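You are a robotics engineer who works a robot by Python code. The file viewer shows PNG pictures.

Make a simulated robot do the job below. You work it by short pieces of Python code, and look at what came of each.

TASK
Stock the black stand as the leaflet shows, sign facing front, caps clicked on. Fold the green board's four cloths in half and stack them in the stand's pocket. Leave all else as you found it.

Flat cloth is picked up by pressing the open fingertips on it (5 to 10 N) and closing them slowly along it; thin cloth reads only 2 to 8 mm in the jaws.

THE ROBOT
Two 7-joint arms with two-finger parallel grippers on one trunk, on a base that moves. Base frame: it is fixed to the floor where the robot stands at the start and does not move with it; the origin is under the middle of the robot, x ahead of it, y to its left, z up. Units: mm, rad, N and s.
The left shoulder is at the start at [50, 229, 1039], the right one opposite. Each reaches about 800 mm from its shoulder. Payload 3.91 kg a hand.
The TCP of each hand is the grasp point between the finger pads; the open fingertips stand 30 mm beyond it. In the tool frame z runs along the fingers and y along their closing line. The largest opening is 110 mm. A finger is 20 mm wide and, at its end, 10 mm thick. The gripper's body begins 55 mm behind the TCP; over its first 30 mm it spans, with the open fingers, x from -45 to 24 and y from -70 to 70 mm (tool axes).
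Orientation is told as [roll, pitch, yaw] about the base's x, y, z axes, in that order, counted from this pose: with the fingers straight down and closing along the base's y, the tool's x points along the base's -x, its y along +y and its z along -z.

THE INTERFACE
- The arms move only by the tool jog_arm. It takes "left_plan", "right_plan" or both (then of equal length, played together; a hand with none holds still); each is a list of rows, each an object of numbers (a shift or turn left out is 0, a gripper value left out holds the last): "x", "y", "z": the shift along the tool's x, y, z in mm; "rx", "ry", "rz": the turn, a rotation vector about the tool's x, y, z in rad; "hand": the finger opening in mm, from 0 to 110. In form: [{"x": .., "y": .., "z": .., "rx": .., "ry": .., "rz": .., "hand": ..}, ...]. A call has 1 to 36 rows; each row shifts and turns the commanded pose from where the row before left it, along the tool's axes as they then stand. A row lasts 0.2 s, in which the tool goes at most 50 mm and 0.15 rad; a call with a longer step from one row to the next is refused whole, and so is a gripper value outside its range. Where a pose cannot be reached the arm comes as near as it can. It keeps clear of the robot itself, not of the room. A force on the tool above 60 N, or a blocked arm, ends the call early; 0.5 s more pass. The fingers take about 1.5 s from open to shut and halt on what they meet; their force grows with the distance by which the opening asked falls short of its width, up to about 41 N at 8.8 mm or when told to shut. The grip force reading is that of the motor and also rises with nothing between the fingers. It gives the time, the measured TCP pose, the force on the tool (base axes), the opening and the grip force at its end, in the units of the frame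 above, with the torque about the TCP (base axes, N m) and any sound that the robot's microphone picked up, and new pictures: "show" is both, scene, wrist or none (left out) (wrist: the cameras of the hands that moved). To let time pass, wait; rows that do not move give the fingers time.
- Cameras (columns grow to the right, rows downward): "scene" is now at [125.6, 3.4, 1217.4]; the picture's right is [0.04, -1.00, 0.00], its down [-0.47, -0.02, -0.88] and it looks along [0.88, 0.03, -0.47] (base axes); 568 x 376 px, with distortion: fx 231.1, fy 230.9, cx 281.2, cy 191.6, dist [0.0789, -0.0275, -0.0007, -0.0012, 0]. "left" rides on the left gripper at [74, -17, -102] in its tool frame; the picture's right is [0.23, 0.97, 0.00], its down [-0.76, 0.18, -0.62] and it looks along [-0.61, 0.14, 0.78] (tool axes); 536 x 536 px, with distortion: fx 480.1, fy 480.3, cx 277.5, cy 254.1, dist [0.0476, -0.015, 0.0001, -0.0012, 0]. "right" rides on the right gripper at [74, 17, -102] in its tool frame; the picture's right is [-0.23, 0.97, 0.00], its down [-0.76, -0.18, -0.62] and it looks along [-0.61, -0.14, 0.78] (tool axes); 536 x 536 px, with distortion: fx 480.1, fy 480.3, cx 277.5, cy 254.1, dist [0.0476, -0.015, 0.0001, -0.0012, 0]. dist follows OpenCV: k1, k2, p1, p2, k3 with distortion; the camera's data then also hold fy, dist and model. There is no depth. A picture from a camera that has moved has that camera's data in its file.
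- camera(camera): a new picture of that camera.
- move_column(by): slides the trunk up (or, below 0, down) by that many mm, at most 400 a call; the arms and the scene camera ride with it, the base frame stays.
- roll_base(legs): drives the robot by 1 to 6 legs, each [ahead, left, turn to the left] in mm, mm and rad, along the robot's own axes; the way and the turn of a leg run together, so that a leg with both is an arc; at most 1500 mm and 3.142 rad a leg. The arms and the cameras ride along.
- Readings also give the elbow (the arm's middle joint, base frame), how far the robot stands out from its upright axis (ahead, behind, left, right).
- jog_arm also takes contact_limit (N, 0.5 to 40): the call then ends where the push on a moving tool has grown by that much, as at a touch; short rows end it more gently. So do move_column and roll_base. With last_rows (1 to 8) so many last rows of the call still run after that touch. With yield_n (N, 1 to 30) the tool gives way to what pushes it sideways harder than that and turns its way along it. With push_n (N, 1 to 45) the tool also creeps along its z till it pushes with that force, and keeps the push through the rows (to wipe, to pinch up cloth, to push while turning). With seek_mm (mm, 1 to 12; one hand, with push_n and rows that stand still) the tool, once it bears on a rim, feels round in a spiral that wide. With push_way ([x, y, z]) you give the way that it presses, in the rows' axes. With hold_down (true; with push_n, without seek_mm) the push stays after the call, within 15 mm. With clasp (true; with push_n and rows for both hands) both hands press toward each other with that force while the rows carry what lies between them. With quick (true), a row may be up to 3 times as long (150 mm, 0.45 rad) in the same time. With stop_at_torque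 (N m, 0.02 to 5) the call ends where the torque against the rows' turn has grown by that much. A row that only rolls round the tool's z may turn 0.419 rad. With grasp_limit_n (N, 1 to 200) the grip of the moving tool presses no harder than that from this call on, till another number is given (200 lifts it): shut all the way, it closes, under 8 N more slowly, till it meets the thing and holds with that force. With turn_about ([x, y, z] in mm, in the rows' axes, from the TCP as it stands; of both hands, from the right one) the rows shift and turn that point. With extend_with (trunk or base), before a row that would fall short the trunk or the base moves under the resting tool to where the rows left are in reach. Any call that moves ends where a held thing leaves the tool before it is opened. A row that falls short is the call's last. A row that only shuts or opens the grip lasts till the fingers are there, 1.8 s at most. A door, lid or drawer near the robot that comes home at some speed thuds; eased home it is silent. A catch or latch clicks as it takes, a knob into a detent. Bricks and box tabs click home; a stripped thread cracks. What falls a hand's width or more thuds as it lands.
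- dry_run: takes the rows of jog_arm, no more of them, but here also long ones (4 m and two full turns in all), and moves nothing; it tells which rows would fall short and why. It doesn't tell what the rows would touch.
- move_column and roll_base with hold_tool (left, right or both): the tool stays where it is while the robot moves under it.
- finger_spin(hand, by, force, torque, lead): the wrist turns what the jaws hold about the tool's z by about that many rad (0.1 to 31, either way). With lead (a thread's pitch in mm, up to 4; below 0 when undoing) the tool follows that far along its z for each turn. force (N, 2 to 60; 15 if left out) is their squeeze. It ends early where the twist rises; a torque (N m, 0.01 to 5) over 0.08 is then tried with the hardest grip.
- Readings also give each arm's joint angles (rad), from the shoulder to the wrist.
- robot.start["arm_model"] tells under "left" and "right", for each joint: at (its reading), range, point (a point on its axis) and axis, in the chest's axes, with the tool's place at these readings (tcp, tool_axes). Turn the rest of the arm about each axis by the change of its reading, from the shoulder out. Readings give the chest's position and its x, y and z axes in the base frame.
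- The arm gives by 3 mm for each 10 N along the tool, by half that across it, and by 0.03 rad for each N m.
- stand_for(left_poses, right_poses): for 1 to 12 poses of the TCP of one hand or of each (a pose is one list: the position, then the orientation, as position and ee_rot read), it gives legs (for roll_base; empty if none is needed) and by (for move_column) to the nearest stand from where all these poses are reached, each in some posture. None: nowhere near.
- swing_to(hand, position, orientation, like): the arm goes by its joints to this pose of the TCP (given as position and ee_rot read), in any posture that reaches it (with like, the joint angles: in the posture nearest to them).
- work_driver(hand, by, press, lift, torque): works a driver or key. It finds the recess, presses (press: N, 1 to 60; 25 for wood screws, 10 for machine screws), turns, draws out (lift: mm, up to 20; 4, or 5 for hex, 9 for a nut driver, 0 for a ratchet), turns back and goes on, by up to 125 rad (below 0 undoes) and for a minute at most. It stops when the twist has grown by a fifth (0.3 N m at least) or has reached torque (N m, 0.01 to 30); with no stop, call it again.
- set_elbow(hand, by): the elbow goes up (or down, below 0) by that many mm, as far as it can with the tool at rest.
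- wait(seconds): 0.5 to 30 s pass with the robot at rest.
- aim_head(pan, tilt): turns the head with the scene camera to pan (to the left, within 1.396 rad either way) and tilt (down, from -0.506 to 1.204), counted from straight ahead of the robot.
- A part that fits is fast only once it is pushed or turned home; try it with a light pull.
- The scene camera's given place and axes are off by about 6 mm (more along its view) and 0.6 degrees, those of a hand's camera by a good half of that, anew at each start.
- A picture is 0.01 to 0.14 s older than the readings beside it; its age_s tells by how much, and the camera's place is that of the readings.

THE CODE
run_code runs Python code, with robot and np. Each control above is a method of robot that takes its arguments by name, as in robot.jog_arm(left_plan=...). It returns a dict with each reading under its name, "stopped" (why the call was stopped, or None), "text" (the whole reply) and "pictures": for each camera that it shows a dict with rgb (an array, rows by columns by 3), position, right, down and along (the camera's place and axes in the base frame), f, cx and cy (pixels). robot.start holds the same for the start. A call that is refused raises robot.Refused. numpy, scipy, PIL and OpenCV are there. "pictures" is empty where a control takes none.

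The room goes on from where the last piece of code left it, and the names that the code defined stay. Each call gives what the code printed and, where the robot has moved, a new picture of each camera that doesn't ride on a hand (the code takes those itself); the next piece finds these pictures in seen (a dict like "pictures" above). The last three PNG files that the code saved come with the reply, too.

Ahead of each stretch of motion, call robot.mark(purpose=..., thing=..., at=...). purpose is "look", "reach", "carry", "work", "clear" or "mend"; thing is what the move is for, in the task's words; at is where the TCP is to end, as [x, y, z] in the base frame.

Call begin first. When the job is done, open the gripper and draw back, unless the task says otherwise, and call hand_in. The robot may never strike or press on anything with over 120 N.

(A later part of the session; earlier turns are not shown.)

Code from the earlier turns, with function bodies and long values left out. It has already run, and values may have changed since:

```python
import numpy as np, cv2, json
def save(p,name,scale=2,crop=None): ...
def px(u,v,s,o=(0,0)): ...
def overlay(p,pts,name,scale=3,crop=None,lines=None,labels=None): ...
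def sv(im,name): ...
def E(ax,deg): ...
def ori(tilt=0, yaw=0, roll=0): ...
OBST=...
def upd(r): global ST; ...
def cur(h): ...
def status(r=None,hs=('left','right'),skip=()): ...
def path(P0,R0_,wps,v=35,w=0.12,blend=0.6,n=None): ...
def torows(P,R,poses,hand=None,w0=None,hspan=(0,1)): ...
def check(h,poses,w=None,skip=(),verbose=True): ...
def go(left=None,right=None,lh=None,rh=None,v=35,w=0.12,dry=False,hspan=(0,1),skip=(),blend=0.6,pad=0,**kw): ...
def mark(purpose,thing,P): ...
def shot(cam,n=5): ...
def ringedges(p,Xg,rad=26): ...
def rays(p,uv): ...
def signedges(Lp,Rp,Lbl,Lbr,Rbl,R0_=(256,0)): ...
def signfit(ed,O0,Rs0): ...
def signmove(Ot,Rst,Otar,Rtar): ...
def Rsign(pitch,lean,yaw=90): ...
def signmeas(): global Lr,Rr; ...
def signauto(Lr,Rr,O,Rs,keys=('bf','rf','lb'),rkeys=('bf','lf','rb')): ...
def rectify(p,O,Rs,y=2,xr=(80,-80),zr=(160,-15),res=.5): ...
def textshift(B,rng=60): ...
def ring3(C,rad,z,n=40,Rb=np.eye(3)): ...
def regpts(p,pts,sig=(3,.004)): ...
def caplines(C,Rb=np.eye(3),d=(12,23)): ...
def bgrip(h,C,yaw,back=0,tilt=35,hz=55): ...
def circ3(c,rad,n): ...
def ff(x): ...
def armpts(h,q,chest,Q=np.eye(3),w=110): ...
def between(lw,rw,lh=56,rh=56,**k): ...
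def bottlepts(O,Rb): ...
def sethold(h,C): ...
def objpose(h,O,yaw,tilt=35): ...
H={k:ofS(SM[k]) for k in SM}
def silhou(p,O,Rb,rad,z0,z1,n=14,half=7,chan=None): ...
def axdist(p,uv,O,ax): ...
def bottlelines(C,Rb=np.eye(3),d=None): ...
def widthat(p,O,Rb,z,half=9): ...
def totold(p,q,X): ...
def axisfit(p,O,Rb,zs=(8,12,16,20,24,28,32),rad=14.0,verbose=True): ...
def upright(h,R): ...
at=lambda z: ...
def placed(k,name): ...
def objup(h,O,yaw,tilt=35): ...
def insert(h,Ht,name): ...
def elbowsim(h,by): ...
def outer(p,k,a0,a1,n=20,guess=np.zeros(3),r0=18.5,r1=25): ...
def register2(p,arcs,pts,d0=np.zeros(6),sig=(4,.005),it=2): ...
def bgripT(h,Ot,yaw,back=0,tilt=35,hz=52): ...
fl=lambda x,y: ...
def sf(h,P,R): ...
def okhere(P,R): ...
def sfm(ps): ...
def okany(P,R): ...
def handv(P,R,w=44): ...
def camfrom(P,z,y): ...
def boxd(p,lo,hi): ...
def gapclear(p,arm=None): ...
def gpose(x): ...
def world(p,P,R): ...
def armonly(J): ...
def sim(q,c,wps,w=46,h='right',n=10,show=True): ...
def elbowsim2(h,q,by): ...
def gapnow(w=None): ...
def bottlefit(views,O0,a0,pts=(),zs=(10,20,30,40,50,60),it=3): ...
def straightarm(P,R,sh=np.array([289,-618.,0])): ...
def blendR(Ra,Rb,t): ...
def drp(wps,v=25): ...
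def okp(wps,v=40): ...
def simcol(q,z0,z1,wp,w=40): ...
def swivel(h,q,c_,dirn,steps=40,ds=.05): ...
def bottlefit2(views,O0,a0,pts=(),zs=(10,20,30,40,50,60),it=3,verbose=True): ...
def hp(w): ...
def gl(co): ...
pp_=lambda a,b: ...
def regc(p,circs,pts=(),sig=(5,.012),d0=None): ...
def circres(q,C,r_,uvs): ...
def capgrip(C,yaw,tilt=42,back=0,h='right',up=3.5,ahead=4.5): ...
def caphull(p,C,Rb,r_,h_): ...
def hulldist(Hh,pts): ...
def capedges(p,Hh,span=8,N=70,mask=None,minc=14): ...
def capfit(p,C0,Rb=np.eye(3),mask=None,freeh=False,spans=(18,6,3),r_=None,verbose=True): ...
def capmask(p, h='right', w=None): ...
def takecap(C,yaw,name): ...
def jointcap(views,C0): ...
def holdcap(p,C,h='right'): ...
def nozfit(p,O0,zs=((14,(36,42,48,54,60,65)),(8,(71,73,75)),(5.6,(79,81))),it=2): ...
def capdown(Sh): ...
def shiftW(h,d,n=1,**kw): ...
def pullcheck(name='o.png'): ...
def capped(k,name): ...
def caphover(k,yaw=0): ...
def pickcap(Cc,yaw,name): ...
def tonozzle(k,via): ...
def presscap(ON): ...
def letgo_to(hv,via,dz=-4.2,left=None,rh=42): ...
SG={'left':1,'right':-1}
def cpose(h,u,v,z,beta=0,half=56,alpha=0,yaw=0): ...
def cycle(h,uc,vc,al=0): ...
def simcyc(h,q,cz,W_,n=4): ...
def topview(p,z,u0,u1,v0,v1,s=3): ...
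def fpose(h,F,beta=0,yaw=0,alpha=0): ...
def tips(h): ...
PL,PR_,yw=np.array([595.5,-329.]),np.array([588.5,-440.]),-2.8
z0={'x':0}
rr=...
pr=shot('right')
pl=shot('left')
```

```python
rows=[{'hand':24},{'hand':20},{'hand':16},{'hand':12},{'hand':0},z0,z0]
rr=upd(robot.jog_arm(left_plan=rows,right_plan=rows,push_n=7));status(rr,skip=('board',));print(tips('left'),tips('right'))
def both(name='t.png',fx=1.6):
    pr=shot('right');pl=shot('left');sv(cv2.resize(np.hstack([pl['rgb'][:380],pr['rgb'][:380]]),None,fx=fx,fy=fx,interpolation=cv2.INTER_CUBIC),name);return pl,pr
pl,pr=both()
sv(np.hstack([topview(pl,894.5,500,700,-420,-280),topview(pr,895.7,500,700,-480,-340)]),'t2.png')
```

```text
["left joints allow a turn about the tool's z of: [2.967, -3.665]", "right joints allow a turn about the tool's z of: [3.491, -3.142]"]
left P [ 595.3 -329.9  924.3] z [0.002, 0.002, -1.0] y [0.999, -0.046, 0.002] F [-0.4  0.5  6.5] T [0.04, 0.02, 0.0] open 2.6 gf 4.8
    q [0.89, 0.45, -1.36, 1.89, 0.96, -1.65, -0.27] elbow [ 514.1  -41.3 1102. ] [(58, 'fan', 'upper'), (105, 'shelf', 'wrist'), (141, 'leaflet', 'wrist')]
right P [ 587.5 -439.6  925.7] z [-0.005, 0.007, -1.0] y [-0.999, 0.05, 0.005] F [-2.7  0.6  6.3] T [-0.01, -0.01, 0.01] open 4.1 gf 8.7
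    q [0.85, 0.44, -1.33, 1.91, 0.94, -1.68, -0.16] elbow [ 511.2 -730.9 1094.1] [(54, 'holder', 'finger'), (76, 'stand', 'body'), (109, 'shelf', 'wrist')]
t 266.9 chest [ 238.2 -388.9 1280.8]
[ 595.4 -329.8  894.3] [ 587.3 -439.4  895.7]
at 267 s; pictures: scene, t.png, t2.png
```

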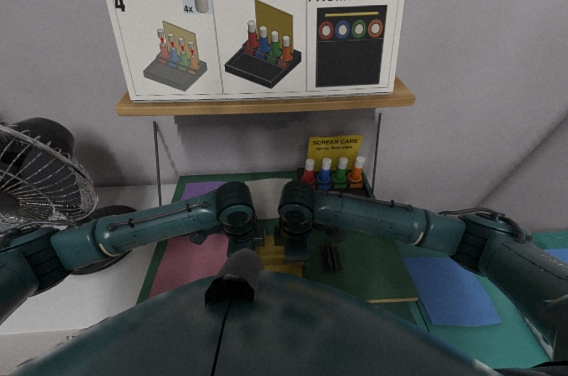

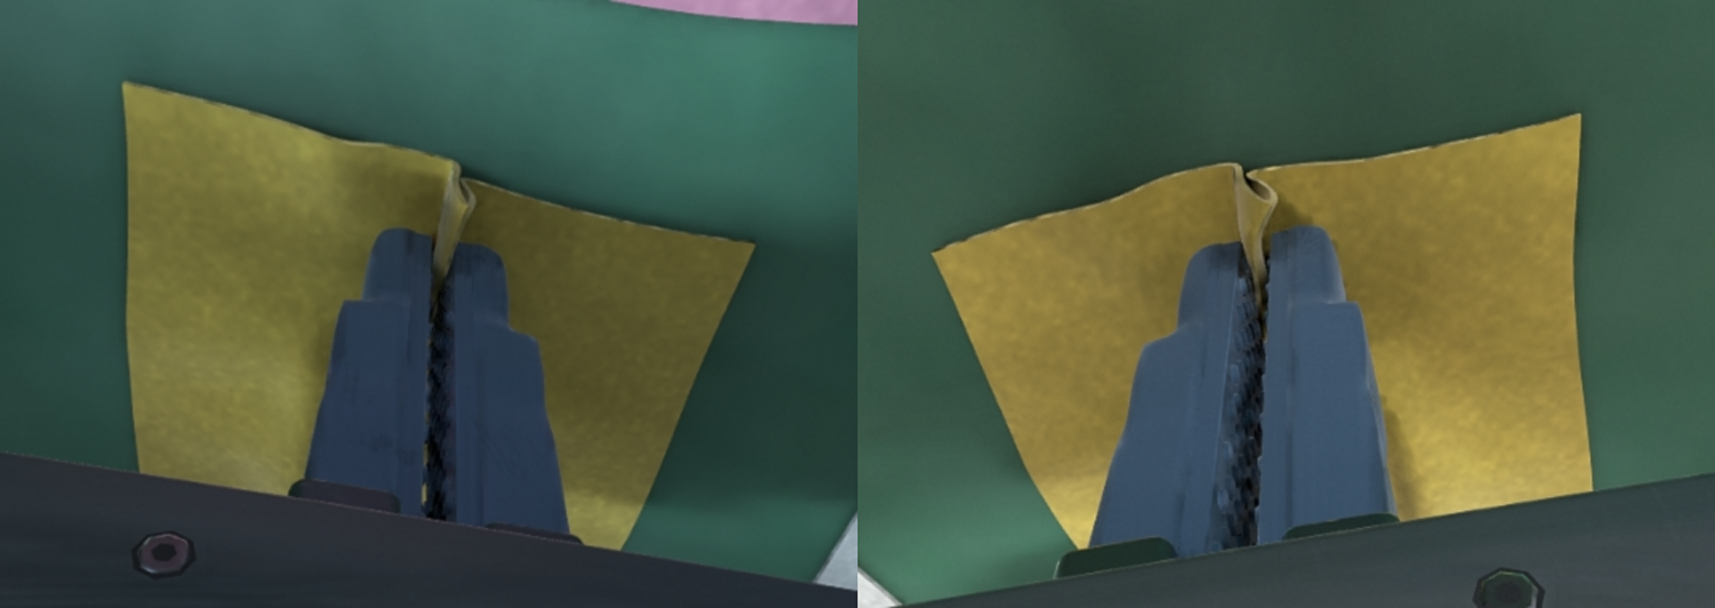

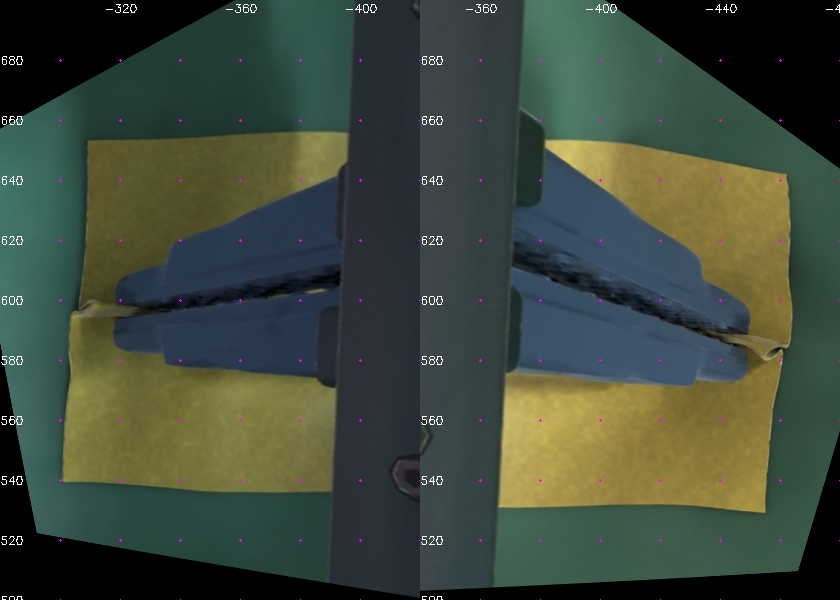

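```python
def goff(left=None,right=None,dl=(0,0,0),dr_=(0,0,0),**kw):
    # like go, with an extra shift that takes off the push left in the commanded pose
    return go(left=[(np.array(a[0])+dl,)+tuple(a[1:]) for a in left],right=[(np.array(a[0])+dr_,)+tuple(a[1:]) for a in right],**kw)
Fl,Fr=tips('left'),tips('right');SEP=np.linalg.norm((Fl-Fr)[:2]);print(SEP)
mark('work','yellow cloth',fpose('right',Fr+[0,0,86],0,yw)[0])
rr=goff([fpose('left',Fl+[0,0,20],0,yw)+(7,),fpose('left',Fl+[0,0,86],0,yw)],[fpose('right',Fr+[0,0,20],0,yw)+(7,),fpose('right',Fr+[0,0,86],0,yw)],(0,0,3.5),(0,0,3.5),v=12,pad=2);status(rr);print(tips('left'),tips('right'))
pl,pr=both();ps_=shot('scene');save(ps_,'s.png',6,(200,170,370,290))
```

```text
109.90262930914352
["left joints allow a turn about the tool's z of: [2.793, -3.316]", "right joints allow a turn about the tool's z of: [3.142, -2.967]"]
left P [ 595.8 -329.4 1009.6] z [-0.007, 0.0, -1.0] y [0.999, -0.053, -0.007] F [ 0.   0.  -0.4] T [0.0, 0.0, 0.0] open 2.6 gf 4.1
    q [1.06, 0.46, -1.3, 2.01, 1.17, -1.78, -0.18] elbow [ 540.9  -39.1 1146.2] [(31, 'fan', 'upper'), (59, 'shelf', 'wrist'), (87, 'board', 'finger')]
right P [ 587.6 -439.1 1011.8] z [0.002, -0.007, -1.0] y [-0.999, 0.052, -0.002] F [-0.   0.2 -0.2] T [-0.03, -0.02, 0.0] open 2.2 gf 41.4
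    q [1.11, 0.44, -1.36, 2.03, 1.19, -1.76, -0.01] elbow [ 550.4 -732.5 1156.2] [(68, 'shelf', 'wrist'), (89, 'board', 'finger'), (89, 'holder', 'finger')]
t 269.6 chest [ 239.4 -389.1 1281.3]
[ 595.6 -329.4  979.6] [ 587.7 -439.4  981.8]
at 270 s; pictures: scene, t.png, s.png
```

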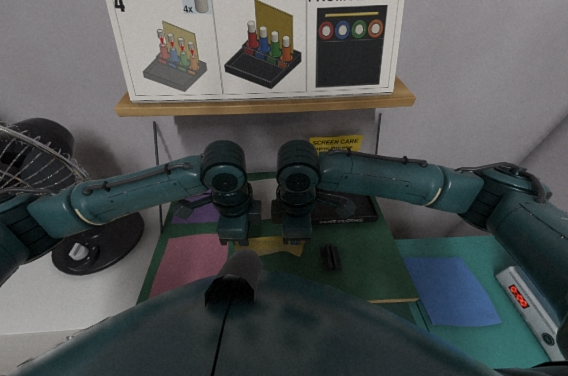

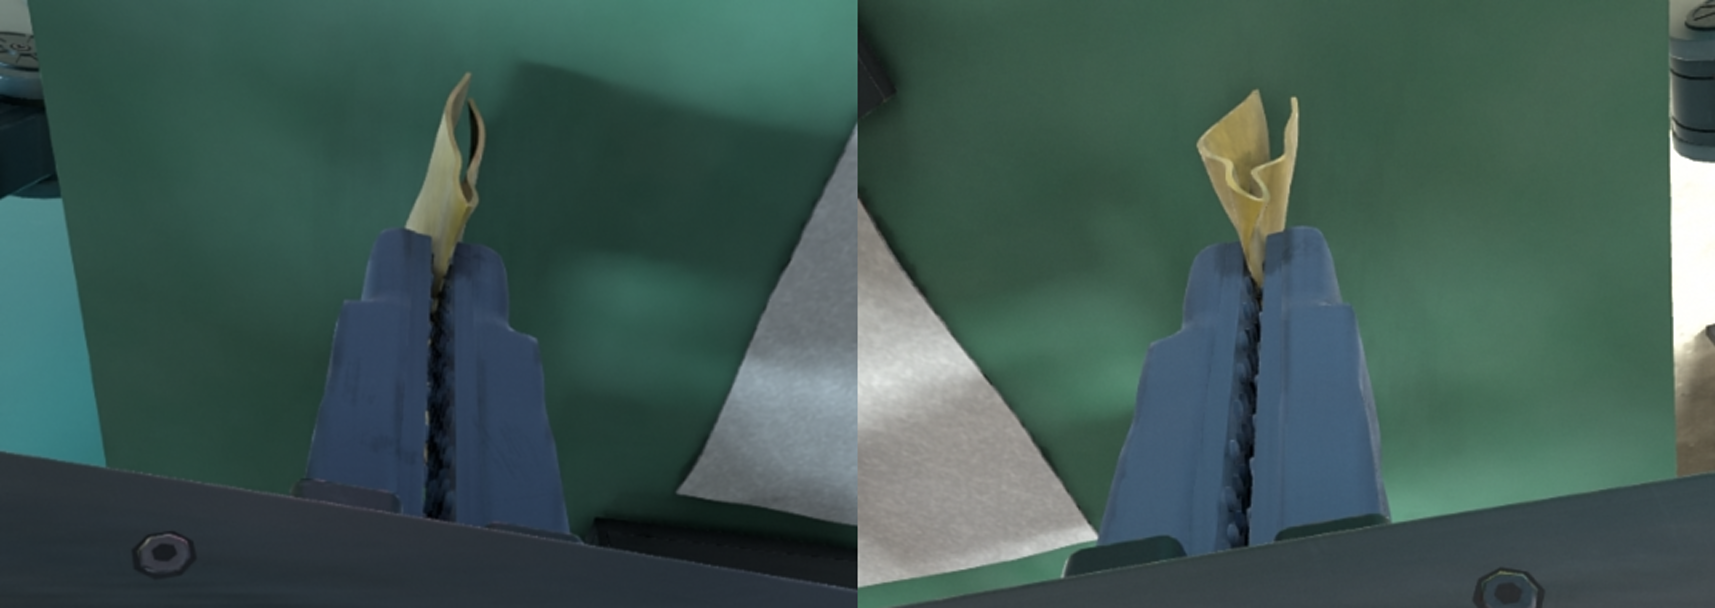

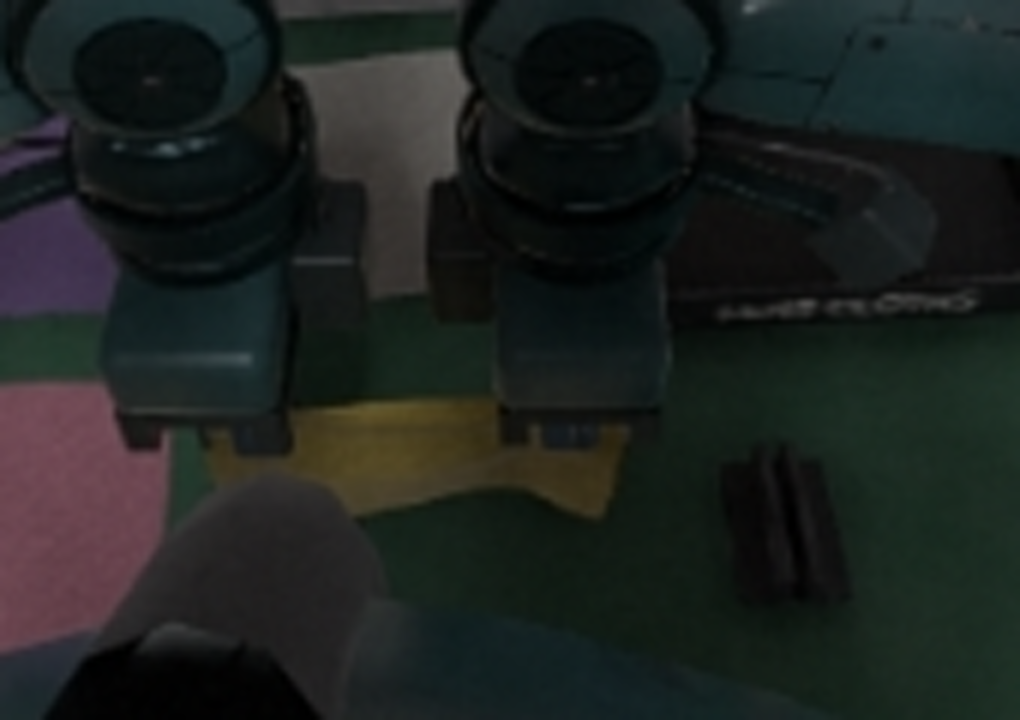

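```python
def pair(u,v,z,beta,yaw=.7,sep=108.5,off=(2.5,0,-1.5),sp=None):
    d=E('z',yaw)@np.array([0,sep/2,0.]);F=np.array([u,v,z],float);e=() if sp is None else (sp,)
    return fpose('left',F+d+off,beta,yaw)+e,fpose('right',F-d,beta,yaw)+e
def go2(prs,**kw):
    return go(left=[p[0] for p in prs],right=[p[1] for p in prs],**kw)
def chk2(prs,w=5,**k):
    a=check('left',path(*cur('left'),[p[0] for p in prs],20),w);b=check('right',path(*cur('right'),[p[1] for p in prs],20),w);between([p[0] for p in prs],[p[1] for p in prs],lh=w,rh=w)
    W={'left':[p[0] for p in prs],'right':[p[1] for p in prs]};N=max(len(path(*cur(h),x,30)) for h,x in W.items())
    t=robot.dry_run(**{h+'_plan':torows(*cur(h),path(*cur(h),x,30,n=N)) for h,x in W.items()})['text'];print(t);return 'every row' in t
CW=[pair(640,-480,984,10,-1),pair(705,-570,984,24),pair(772,-572,972,30)]
ok=chk2(CW+[pair(735,-572,910,35)])
```

```text
check left 20 rows; ikerr 0.0 [(-19, ('stand', 'finger')), (11, ('board', 'finger')), (28, ('fan', 'upper')), (29, ('shelf', 'wrist')), (38, ('holder', 'body'))] q [1.09, -0.16, -1.64, 1.24, 0.5, -1.39, -0.01] elbow [ 556.7 -227.9 1139.5]
check right 20 rows; ikerr 0.0 [(-18, ('stand', 'finger')), (12, ('board', 'finger')), (28, ('shelf', 'wrist')), (50, ('orange', 'finger')), (50, ('orangeN', 'finger'))] q [0.89, 0.98, -1.4, 1.96, 0.49, -1.07, -0.36] elbow [ 439.5 -864.2 1165.2]
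between arms (28, 4, 'wrist', 'wrist')
every row is in reach
at 270 s; pictures: scene
```

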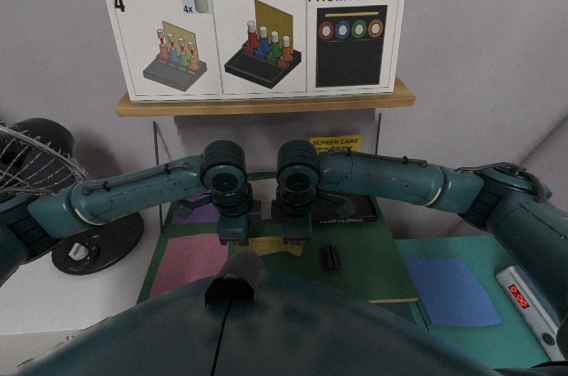

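```python
OBST['stand']=([809,-676,892],[891,-475,922]);OBST['pfront']=([688,-676,892],[695,-475,915]);OBST['pleft']=([688,-480,892],[809,-475,915]);OBST['pright']=([688,-676,892],[809,-671,915])
mark('carry','yellow cloth',CW[-1][1][0])
rr=go2(CW,v=20,lh=0,rh=0,pad=2);status(rr);print(tips('left'),tips('right'))
pl,pr=both();ps_=shot('scene');save(ps_,'s.png',6,(260,130,430,250))
def pocketlines(d=(0,0,0)):
    f_=lambda a,b:np.linspace(np.array(a,float),np.array(b,float),12)+d
    return [f_((695,-479,z),(809,-479,z)) for z in (898,915)]+[f_((695,-671,z),(809,-671,z)) for z in (898,915)]+[f_((695,-479,z),(695,-671,z)) for z in (898,915)]+[f_((809,-479,z),(809,-671,z)) for z in (898,922)]
sv(np.hstack([topview(pl,899.5,680,860,-680,-460,2.5),topview(pr,901,680,860,-680,-460,2.5)]),'t2.png')
```

```text
["left joints allow a turn about the tool's z of: [2.967, -2.967]", "right joints allow a turn about the tool's z of: [4.712, -2.618]"]
left P [ 759.7 -518.   998. ] z [0.505, 0.004, -0.863] y [0.863, 0.015, 0.505] F [1.4 0.3 0.8] T [-0.01, 0.22, -0.02] open 2.6 gf 4.2
    q [1.2, -0.18, -1.49, 1.16, 0.66, -1.44, -0.2] elbow [ 570.6 -232.8 1173.9] [(27, 'shelf', 'wrist'), (40, 'redN', 'finger'), (42, 'red', 'finger')]
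right P [ 758.4 -626.3  998.3] z [0.499, 0.007, -0.866] y [-0.866, -0.011, -0.499] F [0.7 0.3 0.4] T [-0.04, 0.17, -0.01] open 2.2 gf 40.9
    q [1.05, 0.93, -1.3, 1.88, 0.8, -1.21, -0.57] elbow [ 467.2 -854.5 1185.9] [(26, 'shelf', 'wrist'), (44, 'orangeN', 'finger'), (45, 'greenN', 'finger')]
t 273.5 chest [ 239.3 -389.  1281.3]
[ 774.8 -517.8  972.1] [ 773.3 -626.1  972.3]
at 274 s; pictures: scene, t.png, s.png, t2.png
```

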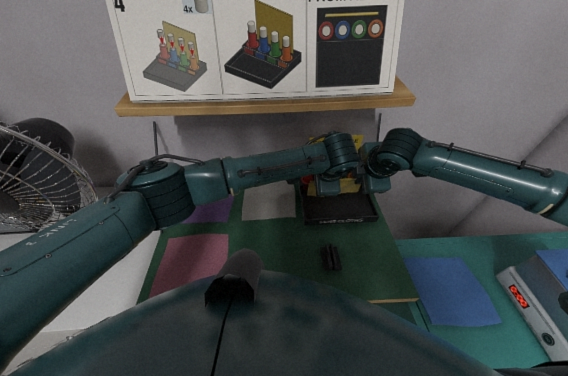

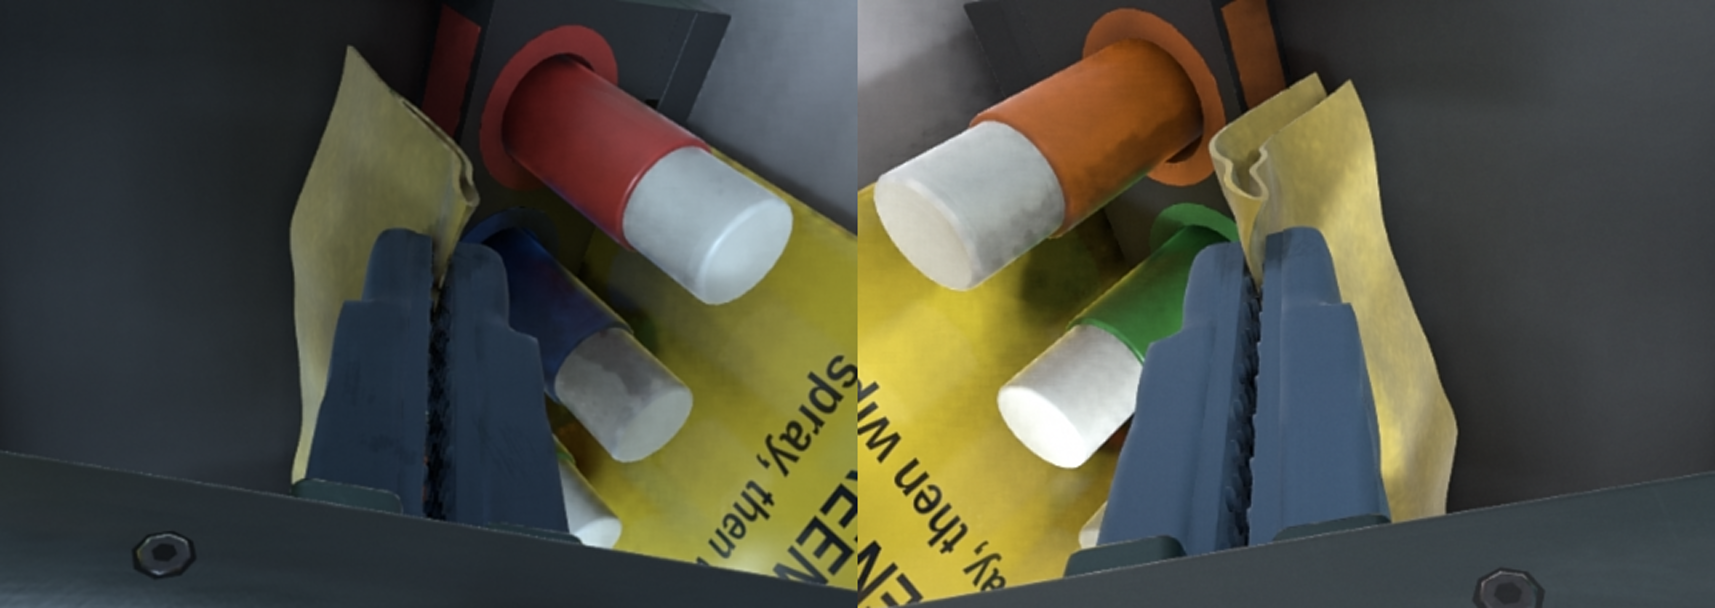

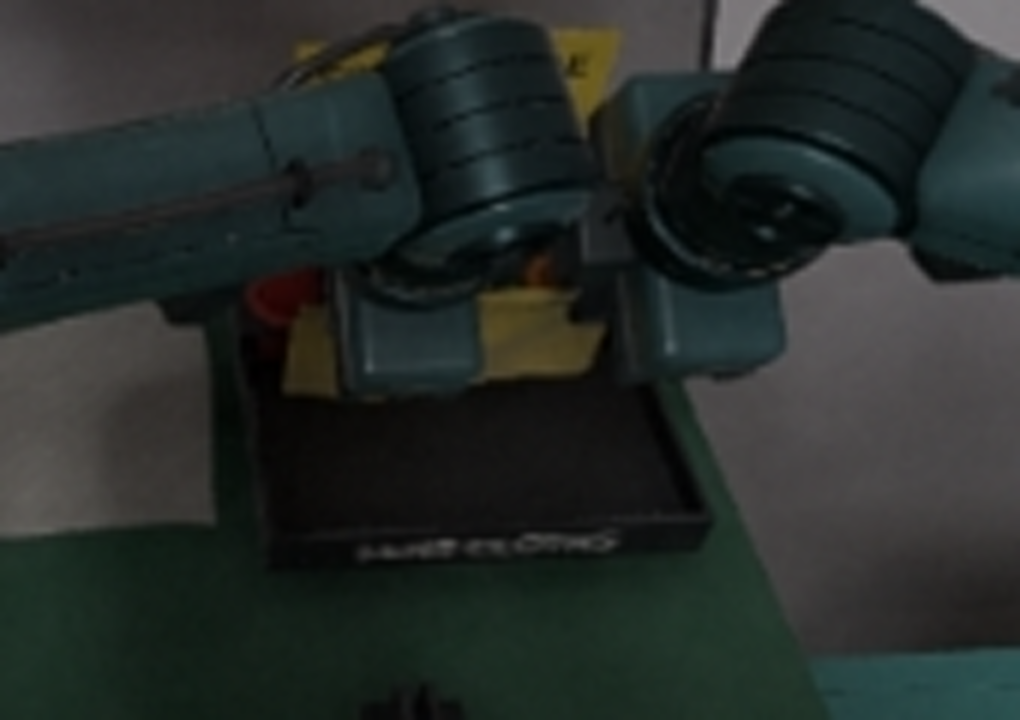

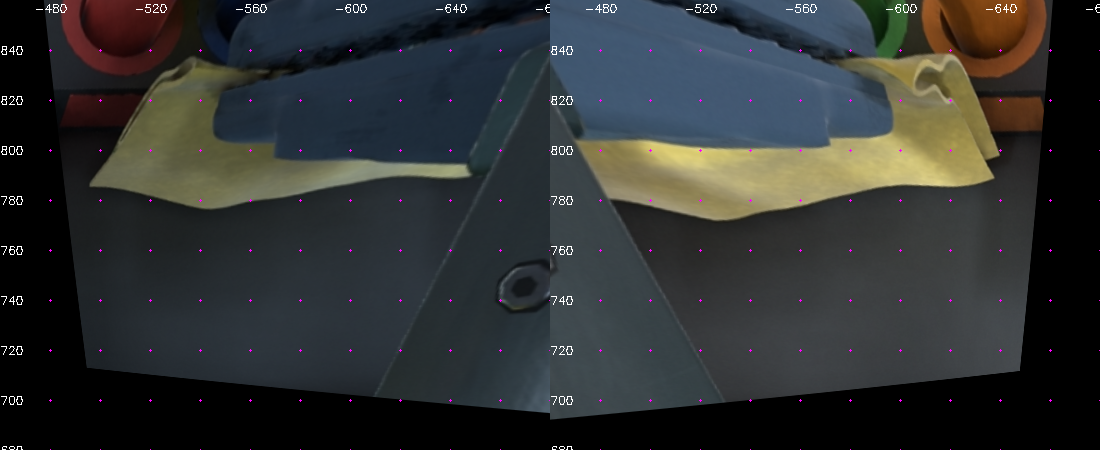

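```python
g1=np.array(px(0,0,1.6))
Lp=lambda a,b:np.array(px(a,b,1.6));Rp=lambda a,b:np.array(px(a-857.6,b,1.6))
ql_,dl_=regc(pl,[(H['R'],21.6,[Lp(571,25),Lp(610,50),Lp(617,78),Lp(520,50),Lp(487,100),Lp(482,150),Lp(505,187)]),(H['B'],21.6,[Lp(520,209),Lp(480,222)])],[(H['R']+[0,0,69.5],Lp(742,250),4),(H['B']+[0,0,69.5],Lp(648,420),4)],sig=(4,.008))
qr_,dr2=regc(pr,[(H['O'],21.6,[Rp(1130,8),Rp(1090,32),Rp(1083,58),Rp(1185,35),Rp(1217,85),Rp(1224,120),Rp(1180,185)]),(H['G'],21.6,[Rp(1188,203),Rp(1153,228),Rp(1225,218)])],[(H['O']+[0,0,69.5],Rp(925,232),4),(H['G']+[0,0,69.5],Rp(1043,426),4)],sig=(4,.008))
for nm,p_,q_,X in (('left',pl,ql_,[750,-520,898]),('right',pr,qr_,[750,-630,898])): print(nm,'told-true',totold(p_,q_,X)-X)
for nm,q_ in (('o.png',ql_),('o2.png',qr_)):
    g=dict(q_);g['rgb']=np.clip(255*(q_['rgb']/255.)**.6,0,255).astype(np.uint8)
    overlay(g,None,nm,2,(0,0,536,340),lines=pocketlines()[6:]+[ring3(H[k],21.6,0) for k in 'RBGO'])
```

```text
regc [-1.7 -2.2  1.2  0.4 -2.5  2.2] [ 0.8 -0.6 -0.3 -0.  -0.2 -1.3  0.  -1.8  0.7 -0.5 -0.2  0.1  0.1]
regc [  2.6  -2.1  -1.  -19.3  -7.7  -5.2] [-0.1 -0.4  0.2  1.   0.2 -1.9 -1.  -0.  -2.4 -1.7  1.4  1.  -0.3  0. ]
left told-true [ 1.1  2.  -1.3]
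right told-true [-4.3  5.7  2. ]
at 274 s; pictures: o.png, o2.png
```

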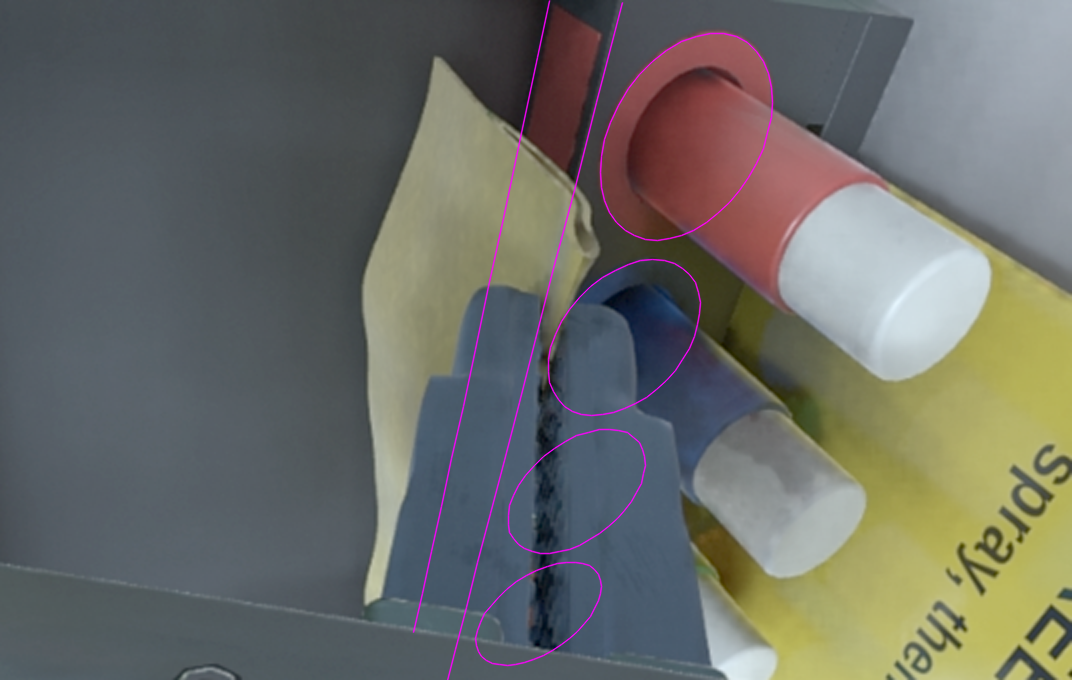

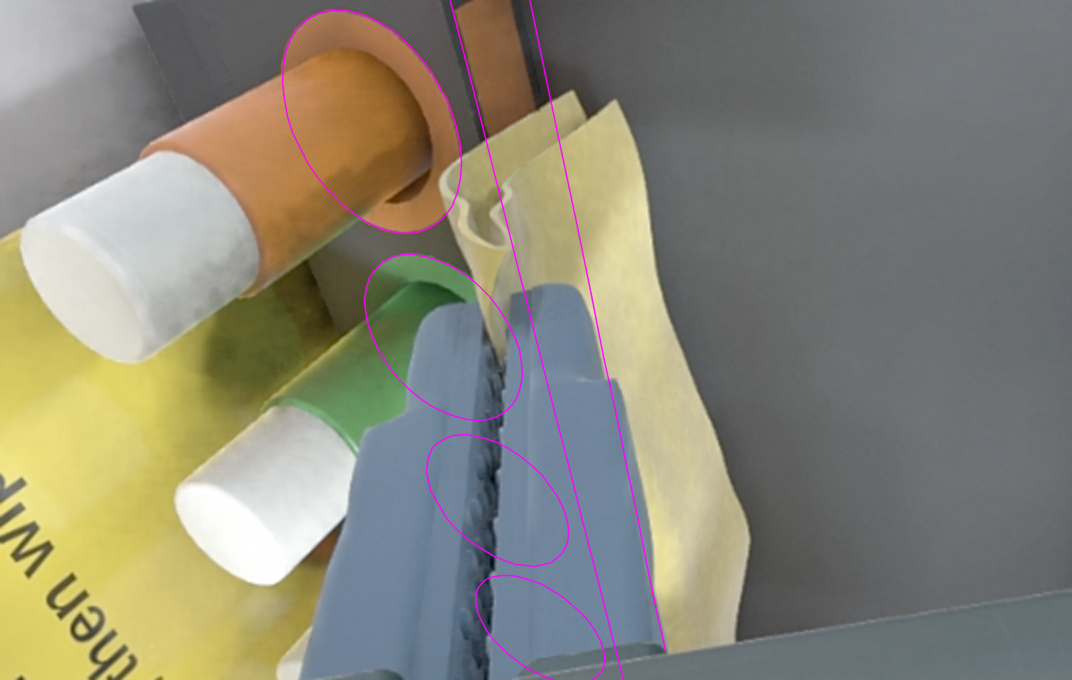

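```python
OFF=(4,-1.5,-2.5)
LAY=[pair(795,-571,965,30,off=OFF),pair(789,-571,955,30,off=OFF),pair(770,-571,934,32,off=OFF),pair(750,-571,917,34,off=OFF),pair(738,-571,911,35,off=OFF)]
ok=chk2(LAY);assert ok
mark('carry','yellow cloth',LAY[-1][1][0])
rr=go2(LAY,v=7,blend=.4,pad=2);status(rr);print(tips('left'),tips('right'))
pl,pr=both();ps_=shot('scene');save(ps_,'s.png',6,(260,130,430,250))
```

```text
check left 7 rows; ikerr 0.0 [(11, ('board', 'finger')), (17, ('pfront', 'finger')), (21, ('redN', 'finger')), (22, ('red', 'finger')), (26, ('shelf', 'wrist'))] q [1.08, -0.16, -1.62, 1.22, 0.48, -1.39, -0.03] elbow [ 555.  -229.3 1137.2]
check right 7 rows; ikerr 0.0 [(13, ('board', 'finger')), (16, ('pfront', 'finger')), (25, ('shelf', 'wrist')), (27, ('orangeN', 'finger')), (28, ('orange', 'finger'))] q [0.87, 0.97, -1.37, 1.95, 0.49, -1.07, -0.38] elbow [ 439.4 -862.4 1161.5]
between arms (27, 1, 'wrist', 'wrist')
every row is in reach
["left joints allow a turn about the tool's z of: [3.316, -3.142]", "right joints allow a turn about the tool's z of: [4.538, -3.316]"]
left P [ 723.5 -517.   932.7] z [0.566, 0.004, -0.824] y [0.824, 0.009, 0.566] F [ 1.7 -0.3  0.7] T [0.07, 0.24, 0.03] open 2.6 gf 4.6
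    q [1.09, -0.16, -1.63, 1.23, 0.5, -1.38, -0.03] elbow [ 556.5 -227.6 1139. ] [(11, 'board', 'finger'), (18, 'pfront', 'finger'), (27, 'pleft', 'finger')]
right P [ 721.3 -625.3  934.7] z [0.575, 0.006, -0.818] y [-0.818, -0.009, -0.575] F [0.4 0.4 0.7] T [-0.04, 0.16, -0.02] open 2.2 gf 40.4
    q [0.88, 0.97, -1.38, 1.96, 0.49, -1.07, -0.37] elbow [ 440.7 -862.8 1162.8] [(13, 'board', 'finger'), (17, 'pfront', 'finger'), (36, 'pright', 'finger')]
t 277.6 chest [ 239.4 -389.2 1281. ]
[ 740.5 -516.9  908. ] [ 738.5 -625.1  910.2]
at 278 s; pictures: scene, t.png, s.png
```

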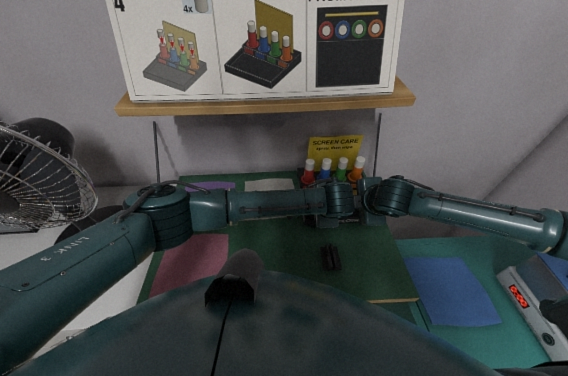

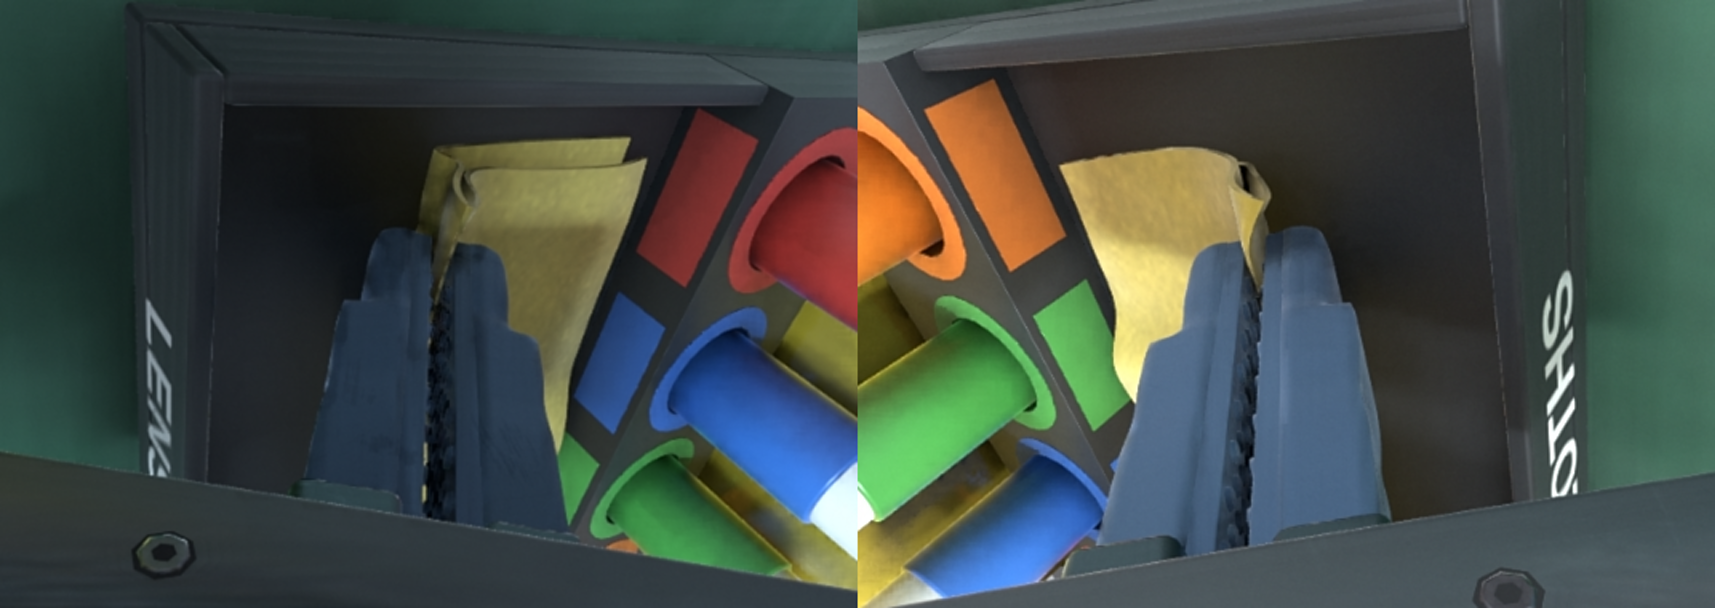

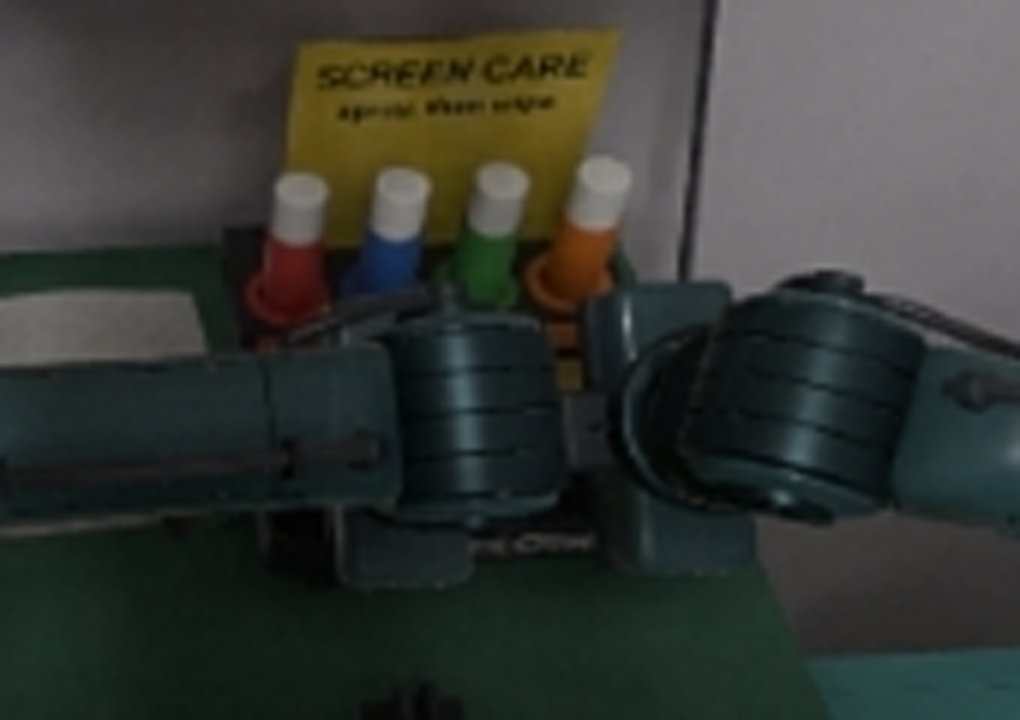

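```python
def pocketview(pl,pr,zl,zr,name='t2.png'):
    ims=[]
    for p_,z_ in ((pl,zl),(pr,zr)):
        g=dict(p_);g['rgb']=np.clip(255*(p_['rgb']/255.)**.75,0,255).astype(np.uint8);ims.append(topview(g,z_,670,840,-690,-455,3))
    sv(np.hstack(ims),name)
pocketview(pl,pr,899,902)
```

```text
at 278 s; pictures: t2.png
```

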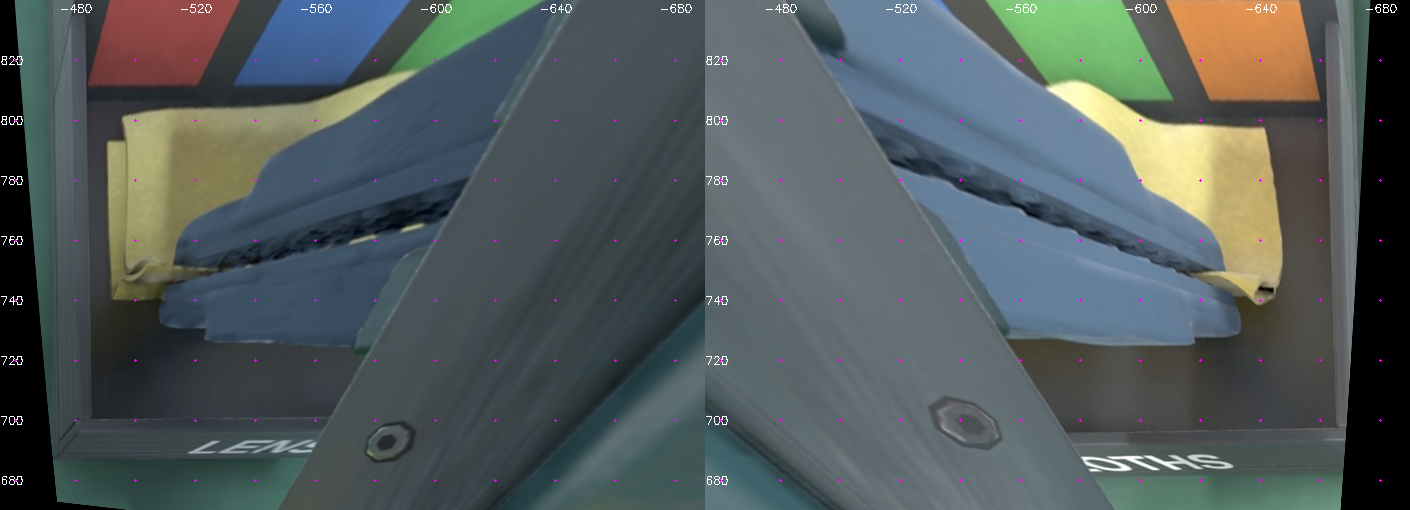

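```python
mark('carry','yellow cloth',pair(730,-571,912,35,off=OFF)[1][0])
rr=go2([pair(730,-571,912,35,off=OFF)],v=5)
mark('clear','yellow cloth',pair(690,-571,965,30,off=OFF)[1][0])
rr=upd(robot.jog_arm(left_plan=[{'hand':13},z0],right_plan=[{'hand':13},z0]));status(rr)
pl,pr=both('t1.png')
rr=go2([pair(723,-571,919,35,off=OFF,sp=4),pair(710,-571,936,35,off=OFF,sp=8),pair(700,-571,965,28,off=OFF)],v=12,blend=.4,pad=2);status(rr)
pl,pr=both();pocketview(pl,pr,899,902)
```

```text
["left joints allow a turn about the tool's z of: [3.316, -2.967]", "right joints allow a turn about the tool's z of: [4.538, -3.142]"]
left P [ 716.1 -518.5  934.2] z [0.574, 0.004, -0.819] y [0.819, 0.009, 0.574] F [1.8 0.1 0.9] T [0.01, 0.27, 0.0] open 12.5 gf 0.1
    q [1.08, -0.16, -1.64, 1.26, 0.49, -1.4, -0.01] elbow [ 555.7 -226.3 1138. ] [(8, 'pfront', 'finger'), (10, 'board', 'finger'), (28, 'pleft', 'finger')]
right P [ 713.2 -625.5  936.8] z [0.575, 0.006, -0.818] y [-0.818, -0.009, -0.575] F [1.1 0.4 0.4] T [-0.06, 0.17, -0.01] open 13.2 gf 0.0
    q [0.88, 0.99, -1.38, 1.99, 0.48, -1.08, -0.36] elbow [ 436.5 -865.7 1164. ] [(8, 'pfront', 'finger'), (12, 'board', 'finger'), (35, 'pright', 'finger')]
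t 279.6 chest [ 239.4 -389.2 1281. ]
["left joints allow a turn about the tool's z of: [3.316, -2.967]", "right joints allow a turn about the tool's z of: [4.538, -2.793]"]
left P [ 688.6 -519.2  989.7] z [0.474, 0.012, -0.88] y [0.88, 0.012, 0.474] F [ 1.6 -0.1  0.5] T [0.02, 0.21, 0.01] open 12.5 gf 0.1
    q [1.14, -0.14, -1.52, 1.4, 0.64, -1.59, -0.05] elbow [ 565.3 -222.9 1154.9] [(42, 'pfront', 'finger'), (53, 'pleft', 'finger'), (65, 'board', 'finger')]
right P [ 686.9 -625.1  991.4] z [0.468, 0.005, -0.884] y [-0.884, -0.013, -0.468] F [0.9 0.  0.2] T [-0.01, 0.12, 0.01] open 13.2 gf 0.1
    q [0.98, 1.05, -1.32, 2.13, 0.75, -1.26, -0.44] elbow [ 435.3 -876.9 1190. ] [(44, 'pfront', 'finger'), (58, 'pright', 'finger'), (67, 'board', 'finger')]
t 282.1 chest [ 239.3 -389.1 1281. ]
at 282 s; pictures: scene, t1.png, t.png, t2.png
```

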